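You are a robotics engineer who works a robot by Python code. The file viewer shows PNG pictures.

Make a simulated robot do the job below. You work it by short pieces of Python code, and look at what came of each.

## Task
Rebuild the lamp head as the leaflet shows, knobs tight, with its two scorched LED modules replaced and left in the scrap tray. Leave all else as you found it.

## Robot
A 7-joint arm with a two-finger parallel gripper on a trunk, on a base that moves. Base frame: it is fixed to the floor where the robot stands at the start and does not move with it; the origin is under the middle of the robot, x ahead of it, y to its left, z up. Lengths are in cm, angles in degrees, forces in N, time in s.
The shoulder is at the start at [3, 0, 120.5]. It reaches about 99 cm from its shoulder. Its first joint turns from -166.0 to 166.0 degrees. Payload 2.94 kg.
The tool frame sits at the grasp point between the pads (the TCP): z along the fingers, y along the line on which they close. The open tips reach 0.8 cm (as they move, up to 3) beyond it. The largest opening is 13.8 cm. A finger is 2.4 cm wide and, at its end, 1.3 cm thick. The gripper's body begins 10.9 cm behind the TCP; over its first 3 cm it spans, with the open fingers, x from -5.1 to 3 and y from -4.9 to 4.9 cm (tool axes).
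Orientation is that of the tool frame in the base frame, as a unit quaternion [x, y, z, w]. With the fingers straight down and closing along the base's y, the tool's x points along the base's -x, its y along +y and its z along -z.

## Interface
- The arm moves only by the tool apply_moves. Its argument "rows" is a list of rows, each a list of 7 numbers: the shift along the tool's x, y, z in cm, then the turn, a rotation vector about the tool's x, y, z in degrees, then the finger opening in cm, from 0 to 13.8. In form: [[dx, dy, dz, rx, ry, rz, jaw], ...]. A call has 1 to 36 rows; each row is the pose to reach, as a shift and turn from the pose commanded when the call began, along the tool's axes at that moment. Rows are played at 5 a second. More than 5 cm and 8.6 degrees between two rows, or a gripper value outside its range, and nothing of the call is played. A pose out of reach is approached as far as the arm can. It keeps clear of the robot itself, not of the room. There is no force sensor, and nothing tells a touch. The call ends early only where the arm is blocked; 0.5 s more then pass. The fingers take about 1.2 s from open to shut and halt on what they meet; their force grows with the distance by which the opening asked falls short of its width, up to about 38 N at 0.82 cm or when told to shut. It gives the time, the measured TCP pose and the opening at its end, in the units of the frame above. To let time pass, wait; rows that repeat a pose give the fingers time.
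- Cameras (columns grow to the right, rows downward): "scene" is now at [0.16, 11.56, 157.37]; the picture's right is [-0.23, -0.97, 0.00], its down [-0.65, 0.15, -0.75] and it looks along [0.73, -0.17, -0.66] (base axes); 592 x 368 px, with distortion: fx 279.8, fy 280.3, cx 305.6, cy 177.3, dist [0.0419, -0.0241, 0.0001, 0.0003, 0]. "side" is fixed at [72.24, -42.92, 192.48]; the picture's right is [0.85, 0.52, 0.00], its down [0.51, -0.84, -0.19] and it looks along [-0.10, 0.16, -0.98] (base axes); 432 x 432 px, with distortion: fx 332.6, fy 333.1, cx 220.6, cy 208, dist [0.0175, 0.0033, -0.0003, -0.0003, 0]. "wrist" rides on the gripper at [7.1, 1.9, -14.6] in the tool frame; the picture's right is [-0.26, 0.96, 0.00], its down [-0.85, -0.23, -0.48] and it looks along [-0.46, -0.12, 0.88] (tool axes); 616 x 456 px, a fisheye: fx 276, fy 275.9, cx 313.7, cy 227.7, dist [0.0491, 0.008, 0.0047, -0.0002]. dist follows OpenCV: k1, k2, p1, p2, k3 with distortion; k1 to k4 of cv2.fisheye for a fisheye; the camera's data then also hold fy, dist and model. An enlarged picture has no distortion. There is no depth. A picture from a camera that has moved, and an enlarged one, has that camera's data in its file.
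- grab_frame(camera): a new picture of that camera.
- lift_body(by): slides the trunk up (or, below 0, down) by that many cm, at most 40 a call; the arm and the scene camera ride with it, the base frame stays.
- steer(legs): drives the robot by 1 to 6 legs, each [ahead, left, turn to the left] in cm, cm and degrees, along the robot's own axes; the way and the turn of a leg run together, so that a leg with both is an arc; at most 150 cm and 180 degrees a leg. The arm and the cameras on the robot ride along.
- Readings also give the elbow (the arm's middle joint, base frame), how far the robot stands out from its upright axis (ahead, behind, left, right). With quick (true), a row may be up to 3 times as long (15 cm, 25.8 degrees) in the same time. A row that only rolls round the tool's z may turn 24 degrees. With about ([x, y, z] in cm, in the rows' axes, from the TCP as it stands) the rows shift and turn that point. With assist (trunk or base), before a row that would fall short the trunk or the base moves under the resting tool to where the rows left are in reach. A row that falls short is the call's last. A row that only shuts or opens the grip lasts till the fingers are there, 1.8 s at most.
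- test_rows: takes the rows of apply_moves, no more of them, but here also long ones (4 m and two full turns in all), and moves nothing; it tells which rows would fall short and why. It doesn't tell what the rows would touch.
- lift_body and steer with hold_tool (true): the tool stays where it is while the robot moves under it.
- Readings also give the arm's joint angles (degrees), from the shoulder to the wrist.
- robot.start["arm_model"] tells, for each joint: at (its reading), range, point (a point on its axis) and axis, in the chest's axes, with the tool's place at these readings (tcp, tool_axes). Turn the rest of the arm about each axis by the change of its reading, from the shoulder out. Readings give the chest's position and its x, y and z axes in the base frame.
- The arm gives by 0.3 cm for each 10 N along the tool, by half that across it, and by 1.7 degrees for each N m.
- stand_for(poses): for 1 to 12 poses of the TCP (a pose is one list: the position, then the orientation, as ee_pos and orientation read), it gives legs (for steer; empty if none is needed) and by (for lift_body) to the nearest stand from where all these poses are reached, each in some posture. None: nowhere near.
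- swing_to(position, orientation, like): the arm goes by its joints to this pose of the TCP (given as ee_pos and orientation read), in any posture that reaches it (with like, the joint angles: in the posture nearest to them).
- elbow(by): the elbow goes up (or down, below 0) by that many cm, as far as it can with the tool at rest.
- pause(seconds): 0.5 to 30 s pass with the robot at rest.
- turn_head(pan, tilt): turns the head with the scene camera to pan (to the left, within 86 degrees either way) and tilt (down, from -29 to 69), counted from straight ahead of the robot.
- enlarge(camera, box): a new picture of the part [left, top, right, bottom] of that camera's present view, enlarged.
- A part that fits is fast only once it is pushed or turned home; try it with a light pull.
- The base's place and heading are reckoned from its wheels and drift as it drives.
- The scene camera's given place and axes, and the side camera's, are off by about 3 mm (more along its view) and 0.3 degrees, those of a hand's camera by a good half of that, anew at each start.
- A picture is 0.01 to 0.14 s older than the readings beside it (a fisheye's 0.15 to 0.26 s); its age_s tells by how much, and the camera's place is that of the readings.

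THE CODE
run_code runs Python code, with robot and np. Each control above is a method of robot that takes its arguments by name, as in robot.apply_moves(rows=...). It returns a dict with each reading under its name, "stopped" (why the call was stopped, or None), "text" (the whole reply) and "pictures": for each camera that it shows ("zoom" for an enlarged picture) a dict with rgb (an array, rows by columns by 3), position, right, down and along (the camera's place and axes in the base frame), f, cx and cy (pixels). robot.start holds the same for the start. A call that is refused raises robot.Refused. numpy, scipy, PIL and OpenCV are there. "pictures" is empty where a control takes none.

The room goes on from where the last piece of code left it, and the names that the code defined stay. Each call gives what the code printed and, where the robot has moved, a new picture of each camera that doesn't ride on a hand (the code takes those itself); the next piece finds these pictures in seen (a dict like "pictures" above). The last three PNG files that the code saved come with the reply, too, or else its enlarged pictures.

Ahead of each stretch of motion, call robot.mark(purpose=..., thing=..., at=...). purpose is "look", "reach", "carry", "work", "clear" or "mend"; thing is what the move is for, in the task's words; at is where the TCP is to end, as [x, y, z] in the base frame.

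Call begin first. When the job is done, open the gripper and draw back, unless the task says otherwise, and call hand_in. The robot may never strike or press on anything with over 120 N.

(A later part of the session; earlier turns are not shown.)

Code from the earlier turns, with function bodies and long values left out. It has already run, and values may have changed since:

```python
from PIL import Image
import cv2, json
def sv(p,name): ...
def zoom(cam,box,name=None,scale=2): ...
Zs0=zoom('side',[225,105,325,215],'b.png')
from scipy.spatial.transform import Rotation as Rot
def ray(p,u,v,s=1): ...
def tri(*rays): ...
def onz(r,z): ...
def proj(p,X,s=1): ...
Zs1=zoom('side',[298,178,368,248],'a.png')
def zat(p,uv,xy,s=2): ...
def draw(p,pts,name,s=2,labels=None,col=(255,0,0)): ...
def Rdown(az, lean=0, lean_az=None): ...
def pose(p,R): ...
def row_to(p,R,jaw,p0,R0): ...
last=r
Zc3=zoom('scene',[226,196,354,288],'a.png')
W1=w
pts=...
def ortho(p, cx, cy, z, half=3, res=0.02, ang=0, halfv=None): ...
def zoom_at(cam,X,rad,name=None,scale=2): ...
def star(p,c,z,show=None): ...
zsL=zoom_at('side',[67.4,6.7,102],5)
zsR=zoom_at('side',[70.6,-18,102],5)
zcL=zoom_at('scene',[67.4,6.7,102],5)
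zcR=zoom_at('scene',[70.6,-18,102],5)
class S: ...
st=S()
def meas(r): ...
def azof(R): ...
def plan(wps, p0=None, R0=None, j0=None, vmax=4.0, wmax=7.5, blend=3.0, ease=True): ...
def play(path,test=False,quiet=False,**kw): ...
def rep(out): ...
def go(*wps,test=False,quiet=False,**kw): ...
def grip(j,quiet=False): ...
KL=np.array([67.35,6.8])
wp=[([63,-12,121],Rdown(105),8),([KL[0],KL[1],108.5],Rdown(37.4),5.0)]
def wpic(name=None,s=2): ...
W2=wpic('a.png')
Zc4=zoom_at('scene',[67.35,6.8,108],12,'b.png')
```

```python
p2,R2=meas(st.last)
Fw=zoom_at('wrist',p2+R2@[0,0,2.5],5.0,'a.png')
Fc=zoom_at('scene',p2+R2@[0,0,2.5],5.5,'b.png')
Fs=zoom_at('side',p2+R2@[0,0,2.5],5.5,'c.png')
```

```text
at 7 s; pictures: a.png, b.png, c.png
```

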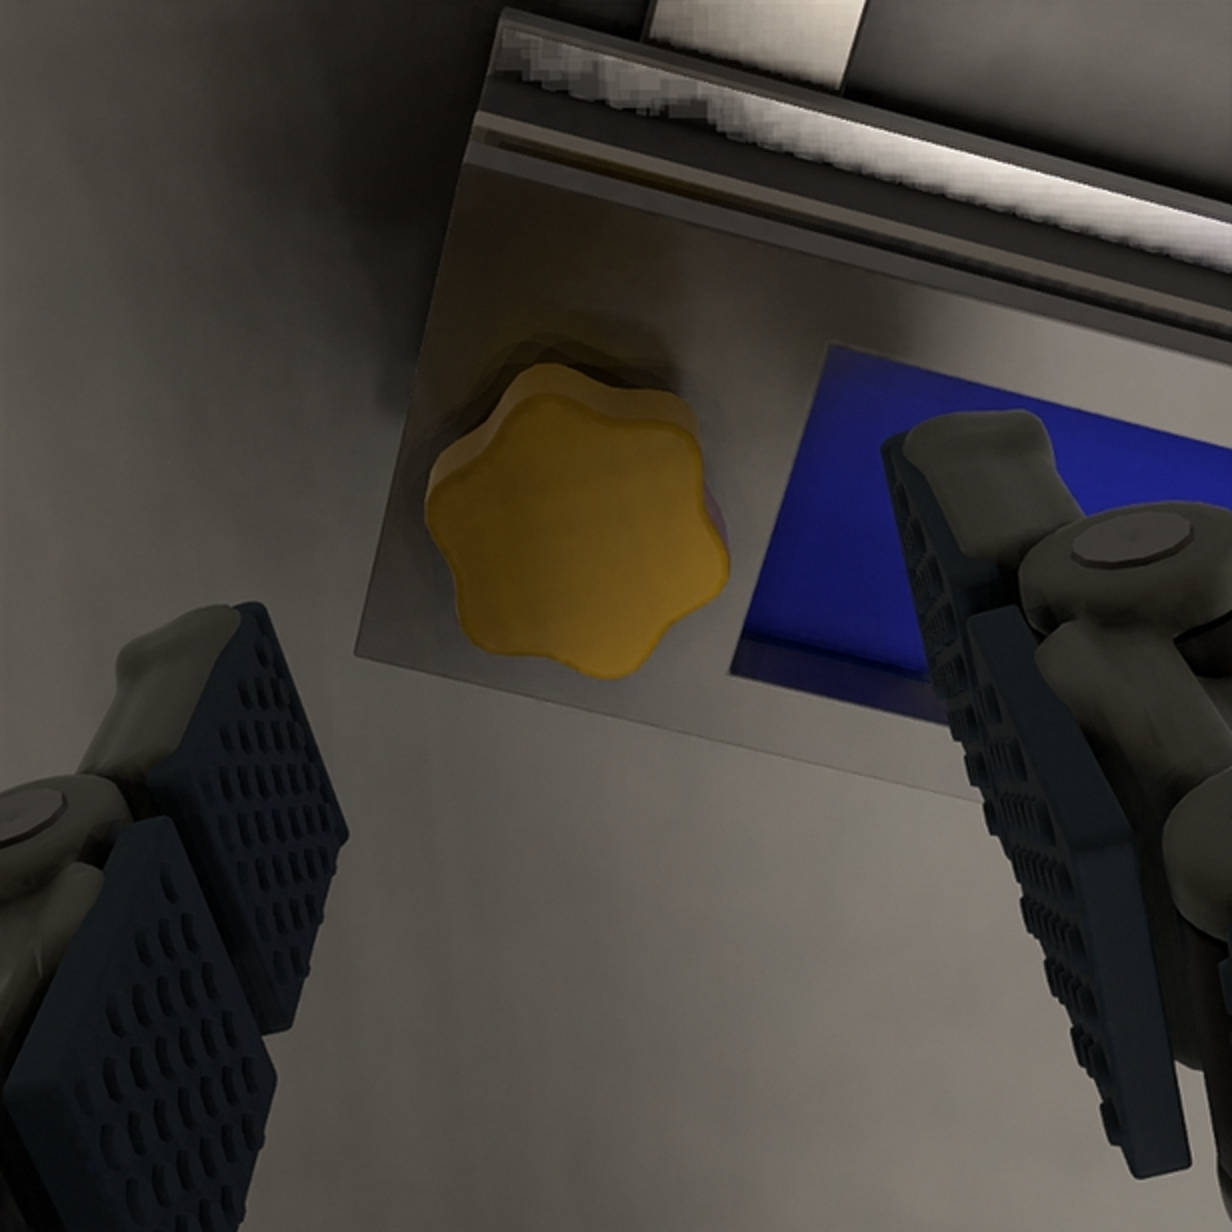

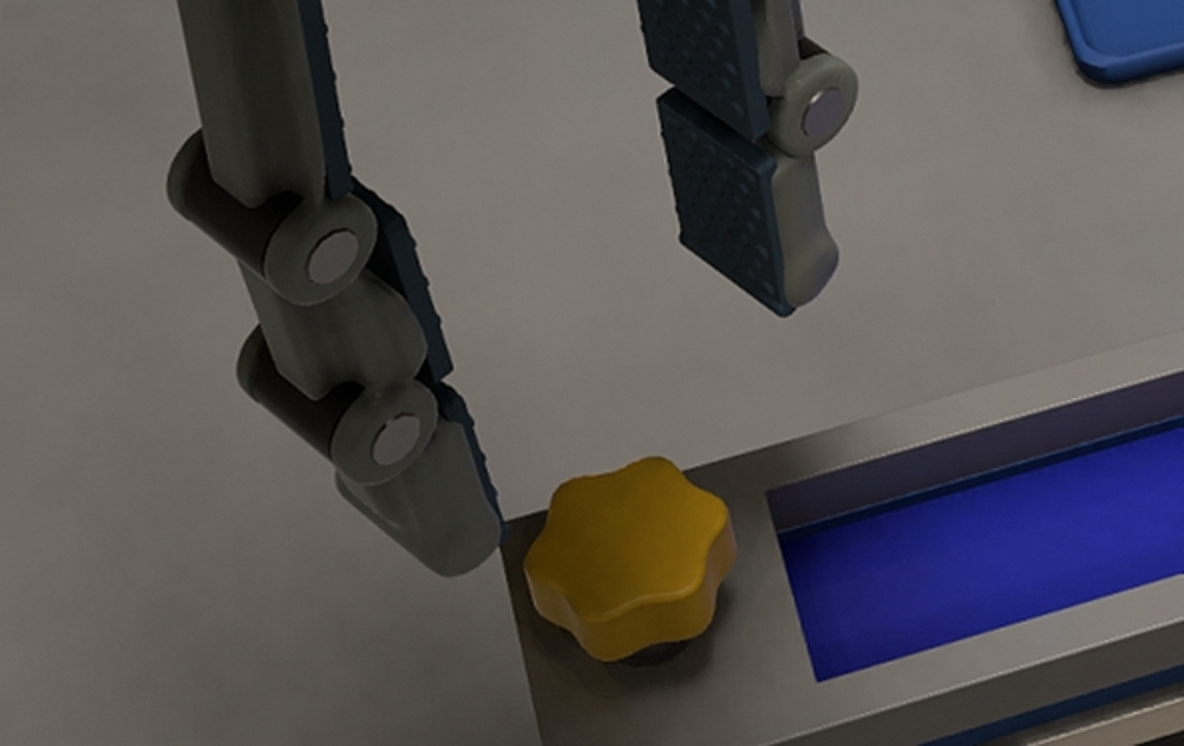

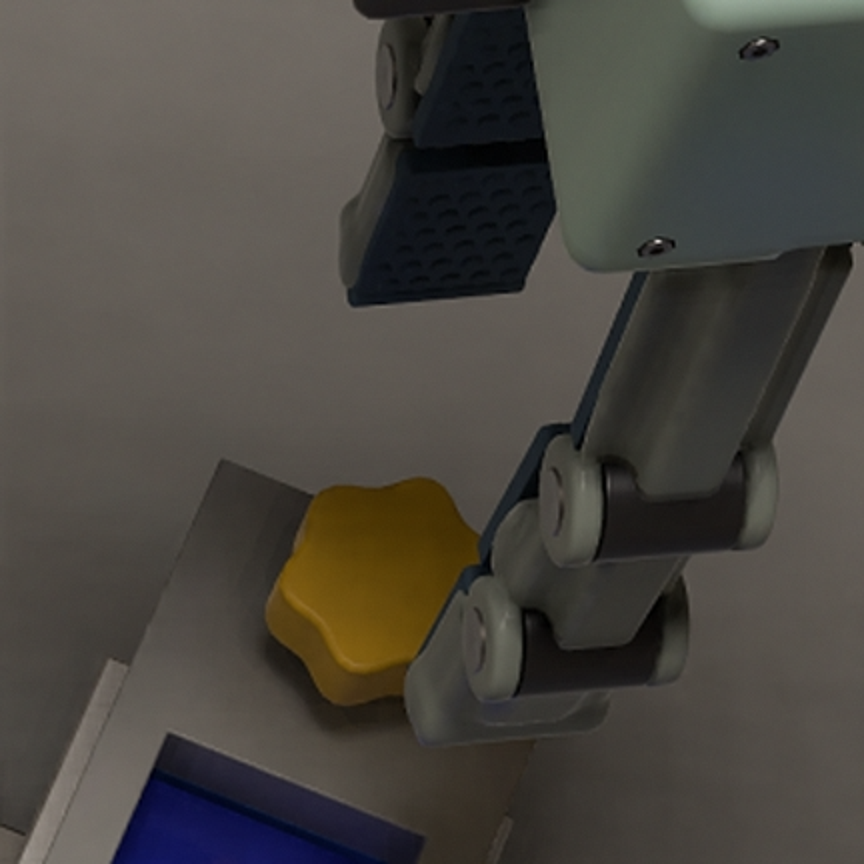

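```python
T=lambda X:R2.T@(X-p2)
def ony(r,y):
    o,d=r; o=T(o); d=R2.T@d; return o+d*(y-o[1])/d[1]
def onx(r,x):
    o,d=r; o=T(o); d=R2.T@d; return o+d*(x-o[0])/d[0]
print('wrist -y +x',ony(ray(Fw,265,603,2),-2.52),onx(ray(Fw,265,603,2),1.2))
print('wrist -y -x',ony(ray(Fw,348,838,2),-2.52),onx(ray(Fw,348,838,2),-1.2))
print('wrist +y +x',onx(ray(Fw,882,445,2),1.2))
print('scene +y',ony(ray(Fc,680,240,2),2.52),ony(ray(Fc,783,317,2),2.52),'-y',ony(ray(Fc,508,535,2),-2.52))
print('side -y',ony(ray(Fs,353,306,2),-2.52),ony(ray(Fs,524,290,2),-2.52))
for nm,rs in {'-y-x':(ray(Fw,348,838,2),ray(Fc,508,535,2),ray(Fs,353,306,2)),'-y+x':(ray(Fw,265,603,2),ray(Fs,524,290,2)),'+y+x':(ray(Fw,882,445,2),ray(Fc,680,240,2))}.items():
    X,e=tri(*rs); print(nm,T(X),e)
for nm,rs in {'knob':(ray(Fw,577,536,2),ray(Fc,628,537,2),ray(Fs,385,574,2)),'winNL':(ray(Fw,729,674,2),ray(Fc,818,682,2),ray(Fs,168,733,2)),'winFL':(ray(Fw,829,343,2),ray(Fc,766,491,2),ray(Fs,424,836,2))}.items():
    print(nm,*tri(*rs),'w+c',*tri(*rs[:2]),[onz(r,102.15 if nm=='knob' else 99.7) for r in rs])
```

```text
wrist -y +x [ 1.36 -2.52  1.72] [ 1.2  -2.65  2.19]
wrist -y -x [-0.76 -2.52  1.57] [-1.2  -2.77  2.48]
wrist +y +x [1.2  2.51 2.11]
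scene +y [1.12 2.52 2.68] [-1.24  2.52  2.73] -y [-0.64 -2.52  3.5 ]
side -y [-0.49 -2.52  3.41] [ 1.9  -2.52  3.42]
-y-x [-0.99 -2.6   2.8 ] [0.39 0.2  0.5 ]
-y+x [ 1.4  -2.25  2.11] [0.38 0.38]
+y+x [1.04 2.5  2.59] [0.03 0.03]
knob [ 67.08   6.76 102.42] [0.37 0.11 0.44] w+c [ 66.77   6.79 102.65] [0.01 0.01] [array([ 66.59,   6.74, 102.15]), array([ 67.17,   6.83, 102.15]), array([ 67.5 ,   6.79, 102.15])]
winNL [ 65.41   4.24 100.13] [0.42 0.14 0.51] w+c [ 65.06   4.29 100.39] [0.01 0.01] [array([64.78,  4.14, 99.7 ]), array([65.56,  4.32, 99.7 ]), array([65.88,  4.34, 99.7 ])]
winFL [ 69.33   4.76 100.06] [0.44 0.08 0.5 ] w+c [ 68.96   4.8  100.38] [0.04 0.04] [array([68.8,  4.7, 99.7]), array([69.52,  4.81, 99.7 ]), array([69.81,  4.86, 99.7 ])]
at 7 s; pictures: none, as the robot has not moved
```

```python
Gw1=zoom_at('wrist',[70.3,-16,99],8,'a.png')
Gw2=zoom_at('wrist',[92.5,-9,91],7,'b.png')
Gw3=zoom_at('wrist',[71,5,94],8,'c.png')
```

```text
at 7 s; pictures: a.png, b.png, c.png
```

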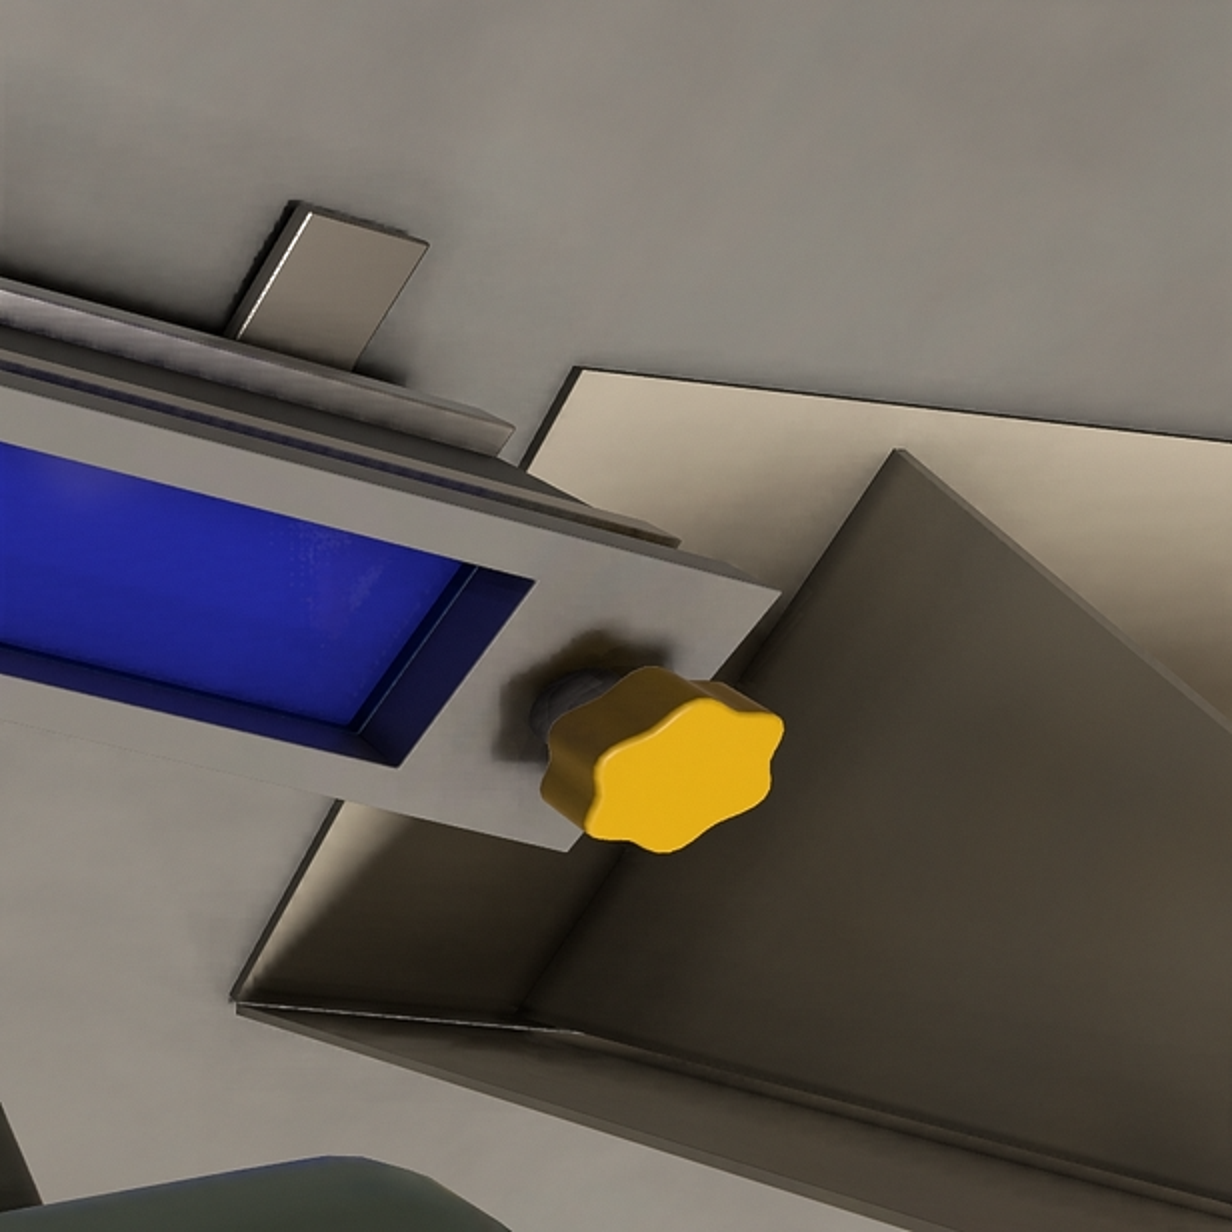

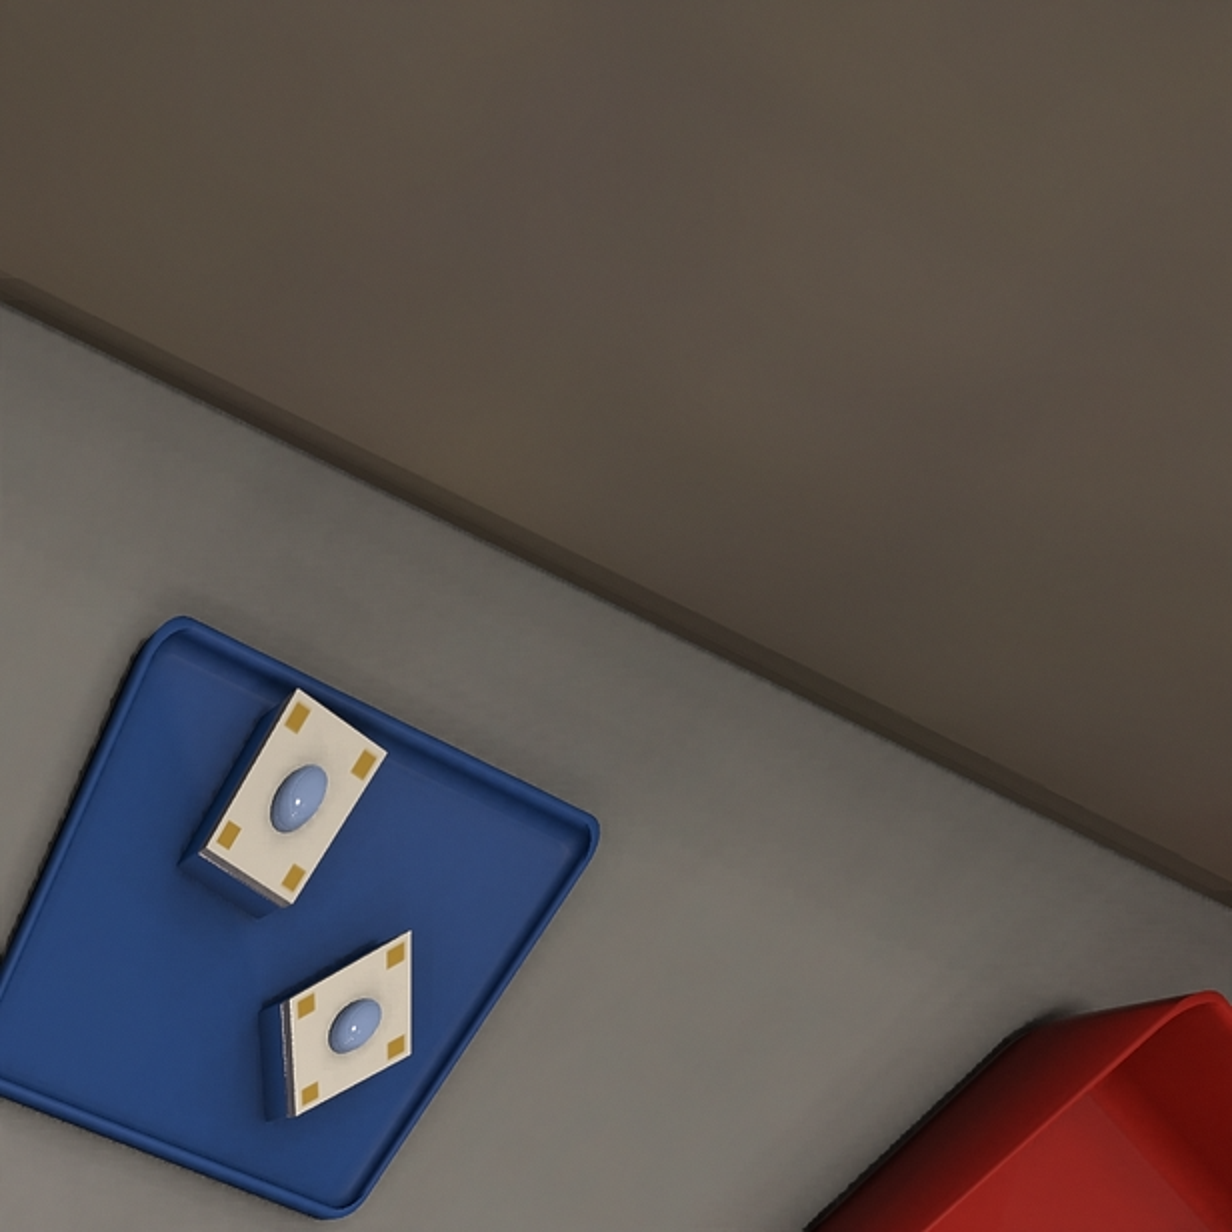

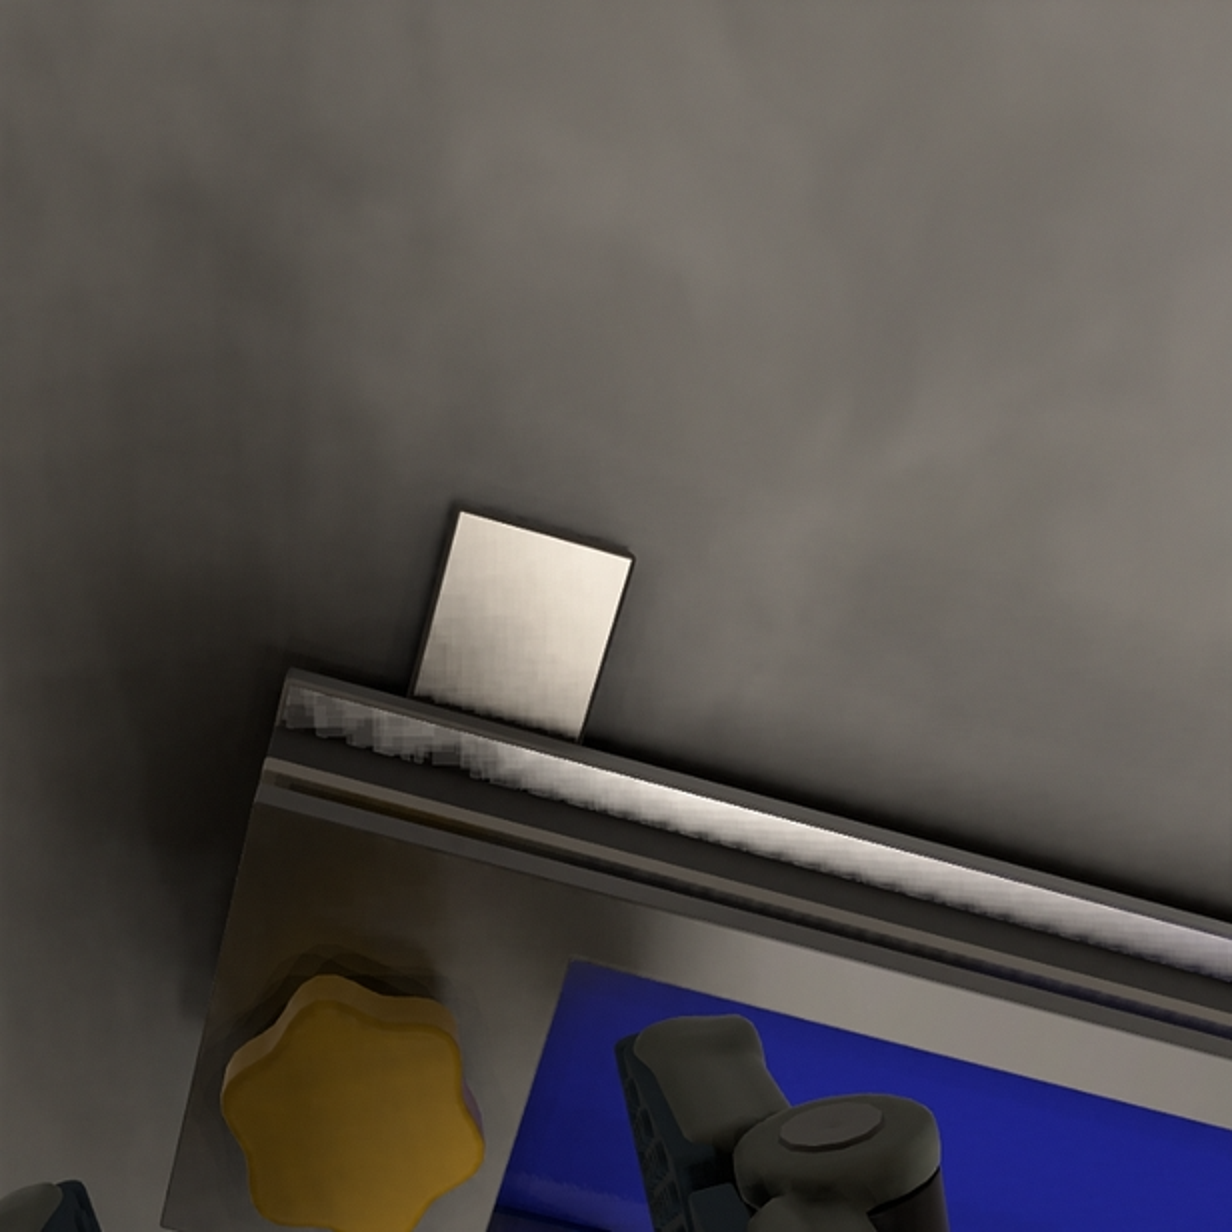

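```python
from scipy.optimize import least_squares
OBS=[]  # (point name, picture, class, (u,v) at 2x)
def add(pic,cls,d,w=1.0):
    for k,uv in d.items(): OBS.append((k,pic,cls,np.array(uv,float),w))
add(Zs0,'side',{'kL':(591,86),'kR':(333,686),'wNL':(507,148),'wFL':(606,187),'wNR':(300,623),'wFR':(402,666),'tNL':(527,43),'tFL':(668,100),'tNR':(229,724),'fNLa':(393,161),'fNLb':(366,222),'fNRa':(186,629),'fNRb':(156,696),'fFLa':(669,274),'fFLb':(642,335),'fFRa':(469,750),'fFRb':(440,816)})
add(Zs1,'side',{'A1':(535,299),'A2':(650,362),'A3':(594,469),'A4':(480,405),'B1':(394,428),'B2':(442,547),'B3':(324,588),'B4':(275,469)})
add(Fs,'side',{'wNL':(168,733),'wFL':(424,836),'tNL':(222,459),'g--':(353,306),'g+-':(524,290)})
add(Zc3,'scene',{'kL':(189,322),'kR':(959,100),'wNL':(289,402),'wFL':(260,301),'wNR':(915,216),'wFR':(865,128),'tNL':(150,471),'tFL':(117,319),'tNR':(1047,200),'fNLa':(285,707),'fNLb':(375,677),'fNRa':(934,489),'fNRb':(1011,464)})
add(Fc,'scene',{'kL':(628,537),'wNL':(818,682),'wFL':(766,491),'g++':(680,240),'g-+':(783,317)})
add(Zc4,'scene',{'A1':(883,150),'A2':(873,107),'A3':(936,99),'A4':(947,141),'B1':(986,157),'B2':(1017,118),'B3':(1073,133),'B4':(1043,174)},0.6)
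add(Fw,'wrist',{'kL':(577,536),'wNL':(729,674),'wFL':(829,343),'tNL':(355,655),'tFL':(465,163),'g+-':(265,603),'g--':(348,838),'g++':(882,445)})
add(Gw1,'wrist',{'kR':(685,775),'wNR':(398,768),'wFR':(535,579),'tNR':(567,852),'fFRa':(310,210),'fFRb':(429,243)})
add(Gw2,'wrist',{'A1':(203,848),'A2':(298,688),'A3':(387,752),'A4':(293,903),'B1':(289,999),'B2':(411,930),'B3':(411,1053),'B4':(296,1116)})
add(Gw3,'wrist',{'fFLa':(460,512),'fFLb':(634,558)})
add(W1,'wrist',{'kL':(1127,297),'B2':(897,493),'B4':(878,519),'fNRa':(842,274),'fNRb':(813,281),'wFL':(1089,319),'wNL':(1089,279)},0.0)
GT={'g--':(-1,-1),'g+-':(1,-1),'g++':(1,1),'g-+':(-1,1)}
def corr(p,c):
    M=np.stack([p['right'],p['down'],p['along']],1); q=dict(p)
    q['position']=np.array(p['position'])+M@c[:3]; M2=M@Rot.from_rotvec(c[3:6],degrees=True).as_matrix()
    q['right'],q['down'],q['along']=M2.T; return q
CAL={k:np.zeros(6) for k in ('side','scene','wrist')}
def BA(verbose=True):
    obs=[o for o in OBS if o[4]>0]
    names=sorted({o[0] for o in obs if o[0] not in GT})
    X0=[]
    for n in names:
        rs=[ray(o[1],*o[3],2) for o in obs if o[0]==n]; X0.append(tri(*rs)[0])
    x0=np.concatenate([np.zeros(18),[1.15,2.55,2.7],np.ravel(X0)])
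    cl=['side','scene','wrist']
    pri={'side':[.6,.6,.6,.35,.35,.4],'scene':[.3,.3,.5,.3,.3,.3],'wrist':[.18,.18,.3,.2,.2,.2]}
    def res(x,det=False):
        Pn=dict(zip(names,x[21:].reshape(-1,3))); r=[]
        for n,pic,c,uv,w in obs:
            X=p2+R2@np.array([GT[n][0]*x[18],GT[n][1]*x[19],x[20]]) if n in GT else Pn[n]
            q=corr(pic,x[6*cl.index(c):][:6]); e=proj(q,X,2)[0]-uv
            sig=np.hypot(2.0,(0.05 if n in GT else 0.02)*2*q['f']/np.linalg.norm(X-q['position']))
            if det and np.abs(e/sig).max()*w>1.5: print('  res',n,c,e,round(sig,1))
            r+=list(w*e/sig)
        for i,c in enumerate(cl): r+=list(x[6*i:6*i+6]/pri[c])
        r+=[(x[18]-1.17)/.05,(x[19]-2.55)/.05]
        for grp in (['wNL','wFL','wNR','wFR','tNL','tFL','tNR'],['kL','kR'],['fNLa','fNLb','fNRa','fNRb','fFLa','fFLb','fFRa','fFRb'],['A1','A2','A3','A4','B1','B2','B3','B4']):
            z=np.array([Pn[g][2] for g in grp]); r+=list((z-z.mean())/.03)
        r+=[(np.linalg.norm(Pn['kL']-Pn['kR'])-25)/.1]
        return np.array(r)
    s=least_squares(res,x0,loss='soft_l1'); x=s.x
    cov=np.sqrt(np.diag(np.linalg.inv(s.jac.T@s.jac)))
    for i,c in enumerate(cl): CAL[c]=x[6*i:6*i+6]; print(c,CAL[c],'+-',cov[6*i:6*i+6])
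    print('pad',x[18:21],cov[18:21],'cost',s.cost); res(x,True)
    Pn=dict(zip(names,x[21:].reshape(-1,3)))
    if verbose:
        for i,n in enumerate(names): print(n,Pn[n],cov[21+3*i:24+3*i])
    return Pn
PN=BA()
```

```text
side [-0.24 -0.32  0.26 -0.   -0.17 -0.04] +- [0.34 0.35 0.38 0.19 0.19 0.16]
scene [ 0.15 -0.1  -0.12 -0.16 -0.02 -0.12] +- [0.2  0.24 0.25 0.17 0.16 0.15]
wrist [ 0.07 -0.22 -0.18  0.19  0.16  0.05] +- [0.08 0.16 0.25 0.17 0.19 0.15]
pad [1.18 2.66 3.06] [0.02 0.04 0.31] cost 17.96567388502946
  res tNR side [ 1.08 -4.5 ] 2.1
  res kL scene [-1.81  4.  ] 2.1
  res kR scene [0.1  3.28] 2.1
  res g++ wrist [-11.92  -1.12] 6.2
A1 [92.3  -5.05 91.34] [0.13 0.1  0.36]
A2 [95.51 -5.03 91.35] [0.14 0.1  0.36]
A3 [95.55 -8.19 91.35] [0.15 0.11 0.36]
A4 [92.38 -8.23 91.35] [0.13 0.11 0.36]
B1 [90.8  -9.84 91.34] [0.13 0.11 0.36]
B2 [ 93.24 -11.88  91.35] [0.14 0.12 0.36]
B3 [ 91.23 -14.31  91.35] [0.14 0.12 0.36]
B4 [ 88.78 -12.3   91.35] [0.12 0.11 0.36]
fFLa [72.94  7.41 90.55] [0.07 0.06 0.35]
fFLb [73.35  4.57 90.55] [0.07 0.06 0.35]
fFRa [ 75.82 -14.3   90.55] [0.1  0.11 0.35]
fFRb [ 76.2  -17.18  90.54] [0.1  0.12 0.35]
fNLa [60.83  5.87 90.55] [0.08 0.07 0.35]
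fNLb [61.2   3.01 90.55] [0.08 0.07 0.35]
fNRa [ 63.68 -15.91  90.55] [0.11 0.12 0.35]
fNRb [ 64.04 -18.8   90.54] [0.11 0.13 0.35]
kL [ 66.95   6.73 102.17] [0.04 0.04 0.31]
kR [ 70.16 -18.03 102.18] [0.08 0.1  0.31]
tFL [69.51  9.03 99.84] [0.04 0.04 0.32]
tNL [63.82  8.3  99.85] [0.04 0.04 0.32]
tNR [ 67.51 -20.39  99.83] [0.09 0.12 0.32]
wFL [69.18  4.72 99.84] [0.04 0.04 0.32]
wFR [ 71.81 -15.44  99.84] [0.08 0.1  0.32]
wNL [65.23  4.18 99.85] [0.04 0.04 0.32]
wNR [ 67.84 -15.99  99.85] [0.08 0.1  0.32]
at 7 s; pictures: none, as the robot has not moved
```

```python
st.p,st.R=meas(st.last)
KL=np.array([66.95,6.73]); KR=np.array([70.16,-18.03])
def C(p,cls): return corr(p,CAL[cls])
robot.mark(purpose='reach',thing='left knob',at=[KL[0],KL[1],103.8])
go(([KL[0],KL[1],106.3],Rdown(38.0),4.6,2),([KL[0],KL[1],103.8],Rdown(38.0),4.2,1.3))
grip(1.5)
Wk0=zoom_at('wrist',[KL[0],KL[1],101],5.5,'a.png')
robot.mark(purpose='work',thing='left knob',at=[KL[0],KL[1],103.8])
play([(st.p+[0,0,0.005*i],Rdown(38+a),1.5) for i,a in enumerate([4,10,17,24,30])])
Wk1=zoom_at('wrist',[KL[0],KL[1],101],5.5,'b.png')
Ck1=zoom('scene',[226,196,354,288],'c.png')
```

```text
t 8.7 tcp [ 67.     6.92 103.76] err [ 0.05  0.19 -0.04] az 37.9 roterr [ 0.    0.   -0.08] w 4.24 q [-9.9, 22.2, 15.9, 112.2, -8.2, 46.6, 172.6] chest [23.49, -10.57, 120.41]
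t 9.4 tcp [ 67.23   6.98 103.75] err [ 0.28  0.25 -0.05] az 37.9 roterr [ 0.04 -0.11 -0.08] w 2.86 q [-9.9, 22.2, 15.9, 112.2, -8.3, 46.5, 172.5] chest [23.58, -10.58, 120.47]
t 10.8 tcp [ 67.18   7.02 103.76] err [ 0.23  0.29 -0.06] az 68.1 roterr [0.1  0.06 0.14] w 2.86 q [-5.4, 22.8, 21.3, 112.2, -11.1, 46.8, 144.8] chest [23.56, -10.55, 120.47]
at 11 s; pictures: scene, side, a.png, b.png, c.png
```

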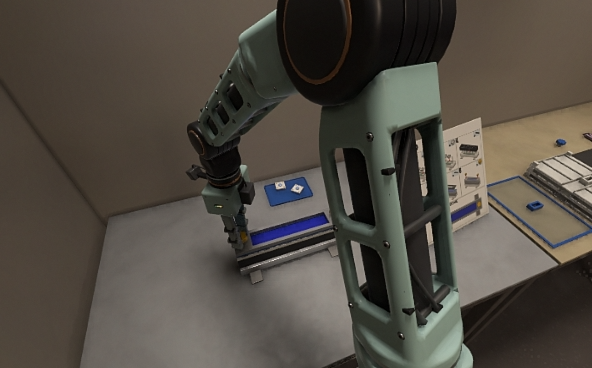

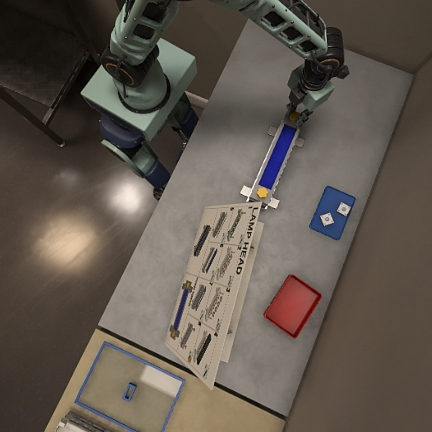

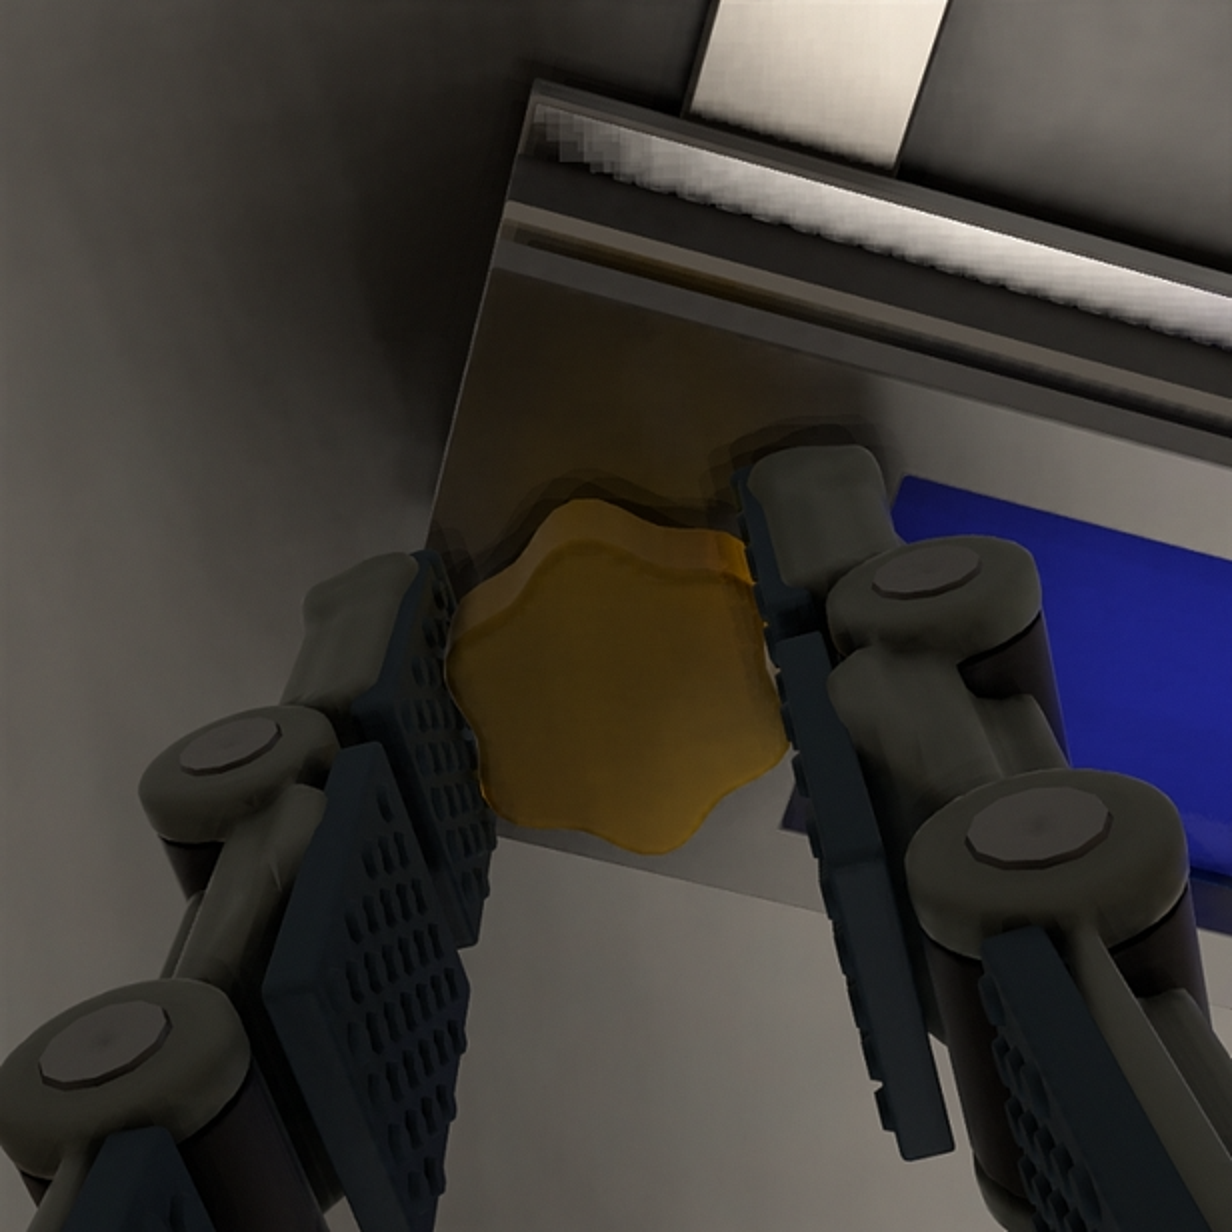

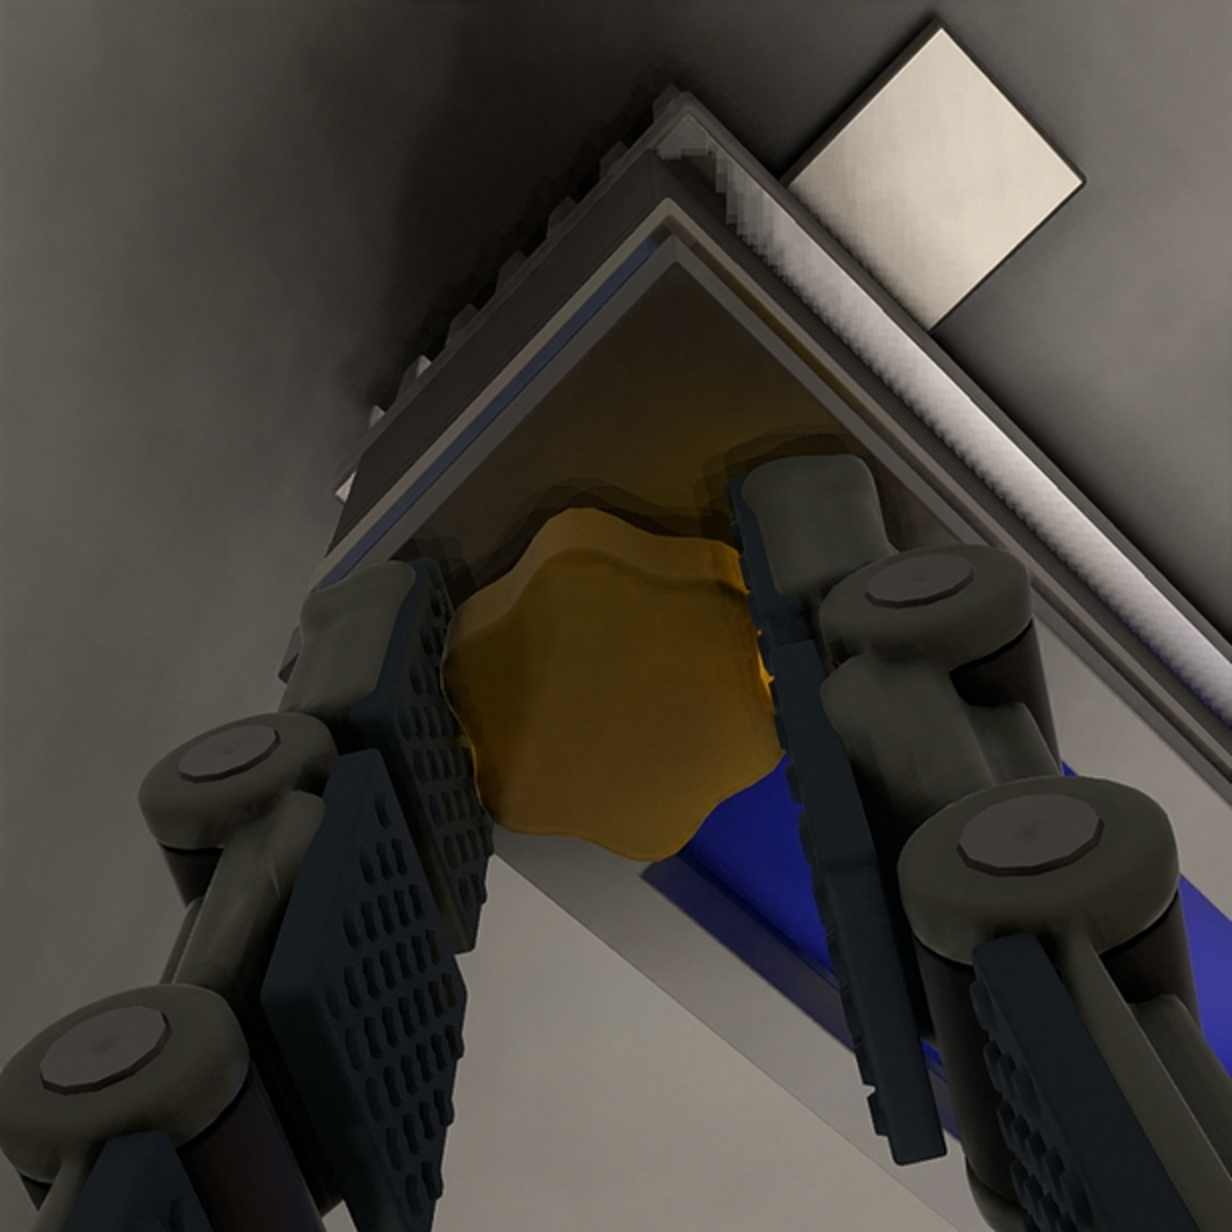

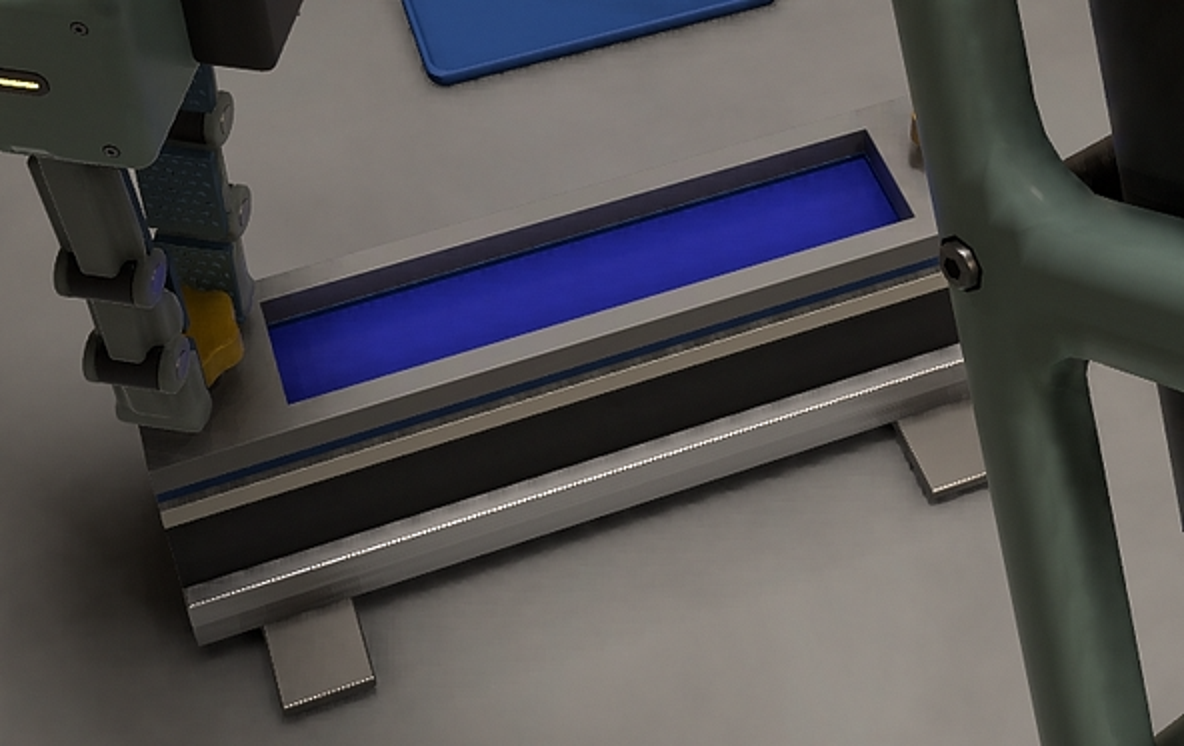

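```python
def intool(p,pr,Rr):
    q=dict(p); q['position']=Rr.T@(np.array(p['position'])-pr)
    for k in ('right','down','along'): q[k]=Rr.T@np.array(p[k])
    return q
pk,Rk=meas(st.last)
np.set_printoptions(precision=3)
for pic,(a,b) in ((W2,(p2,R2)),(Wk1,(pk,Rk)),(W1,meas(last)),(Fw,(p2,R2))):
    q=intool(pic,a,b); print(q['position'],q['right'],q['down'],q['along'])
for pic,d in ((Wk0,{'tFL':(493,268),'wFL':(905,477),'wNL':(780,826),'kL':(620,696)}),(Wk1,{'tFL':(679,259),'wNL':(641,874),'fFLa':(940,25),'fFLb':(1085,180),'kL':(616,704)})):
    for k,uv in d.items(): print(k,onz(ray(C(pic,'wrist'),*uv,2),PN[k][2])-PN[k])
    print()
q=intool(C(Wk1,'wrist'),pk,Rk); print('knob in tool',onz(ray(q,616,704,2),1.6))
for i in range(3):
    g=robot.grab_frame(camera='wrist'); print(g['pictures']['wrist']['position'], g.get('ee_pos'))
print(Wk0['position'],Wk1['position'],Ck1['position'],Zc3['position'],Fc['position'])
np.set_printoptions(precision=2)
```

```text
[  7.085   1.864 -14.589] [-0.266  0.964 -0.   ] [-0.847 -0.233 -0.477] [-0.46  -0.127  0.879]
[  6.891   1.83  -14.625] [-0.263  0.965 -0.002] [-0.849 -0.232 -0.475] [-0.459 -0.123  0.88 ]
[  7.126   1.834 -14.7  ] [-0.262  0.965 -0.001] [-0.849 -0.231 -0.475] [-0.459 -0.124  0.88 ]
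[  7.085   1.864 -14.589] [-0.266  0.964 -0.   ] [-0.847 -0.233 -0.477] [-0.46  -0.127  0.879]
tFL [ 0.252 -0.045  0.   ]
wFL [ 0.247 -0.08   0.   ]
wNL [ 0.286 -0.043  0.   ]
kL [ 0.303 -0.04   0.   ]

tFL [0.162 0.106 0.   ]
wNL [ 0.305 -0.016  0.   ]
fFLa [0.2   0.236 0.   ]
fFLb [0.289 0.245 0.   ]
kL [0.223 0.056 0.   ]

knob in tool [-0.225  0.077  1.6  ]
[ 71.46  12.71 118.39] None
[ 71.46  12.71 118.39] None
[ 71.46  12.71 118.39] None
[ 73.94   9.66 118.4 ] [ 71.46  12.71 118.39] [ 23.72   0.97 157.36] [ 23.69   0.98 157.37] [ 23.71   0.98 157.37]
at 11 s; pictures: none, as the robot has not moved
```

```python
CTp=np.array([7.09,1.86,-14.6]); 
_M=np.array([[-0.263,0.965,-0.001],[-0.8485,-0.232,-0.4757],[-0.4595,-0.1245,0.8795]]).T
_u,_s,_v=np.linalg.svd(_M); CTR=_u@_v
def fix(p,tp=None,tR=None):
    tp=st.p if tp is None else tp; tR=st.R if tR is None else tR
    q=dict(p); q['given']=(np.array(p['position']),np.stack([p['right'],p['down'],p['along']],1))
    q['position']=tp+tR@CTp; q['right'],q['down'],q['along']=(tR@CTR).T; q['tool']=(tp.copy(),tR.copy()); return q
def wz(X,rad,name=None,scale=2): return fix(zoom_at('wrist',X,rad,name,scale))
def roll(a0,a1,z0,z1,xy,jaw,step=18):
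    n=int(np.ceil(abs(a1-a0)/step))+1; w=np.ones(n); w[0]=w[-1]=0.5; s=np.cumsum(w)/w.sum()
    return [(np.array([xy[0],xy[1],z0+(z1-z0)*t]),Rdown(a0+(a1-a0)*t),jaw) for t in s]
Wk0=fix(Wk0,np.array([*KL,103.8]),Rdown(38)); Wk1=fix(Wk1)
play(roll(68,188,103.82,103.88,KL,1.5))
Wk2=wz([KL[0],KL[1],100],7.5,'a.png')
play(roll(188,338,103.88,103.96,KL,1.5))
Wk3=wz([KL[0],KL[1],100],7.5,'b.png')
Ck3=zoom_at('scene',[KL[0],KL[1],100],5,'c.png')
```

```text
t 12.7 tcp [ 66.86   6.59 103.9 ] err [-0.09 -0.14  0.02] az 188.5 roterr [-0.01  0.11  0.49] w 2.86 q [16.0, 29.2, 48.4, 112.4, -27.9, 50.8, 38.6] chest [23.51, -10.67, 120.54]
t 15.2 tcp [ 67.07   6.73 103.81] err [ 0.12  0.   -0.15] az 338.2 roterr [-0.13 -0.09  0.21] w 2.86 q [32.6, 51.2, 78.7, 112.2, -55.9, 67.9, -89.5] chest [23.51, -10.59, 120.58]
at 15 s; pictures: scene, side, a.png, b.png, c.png
```

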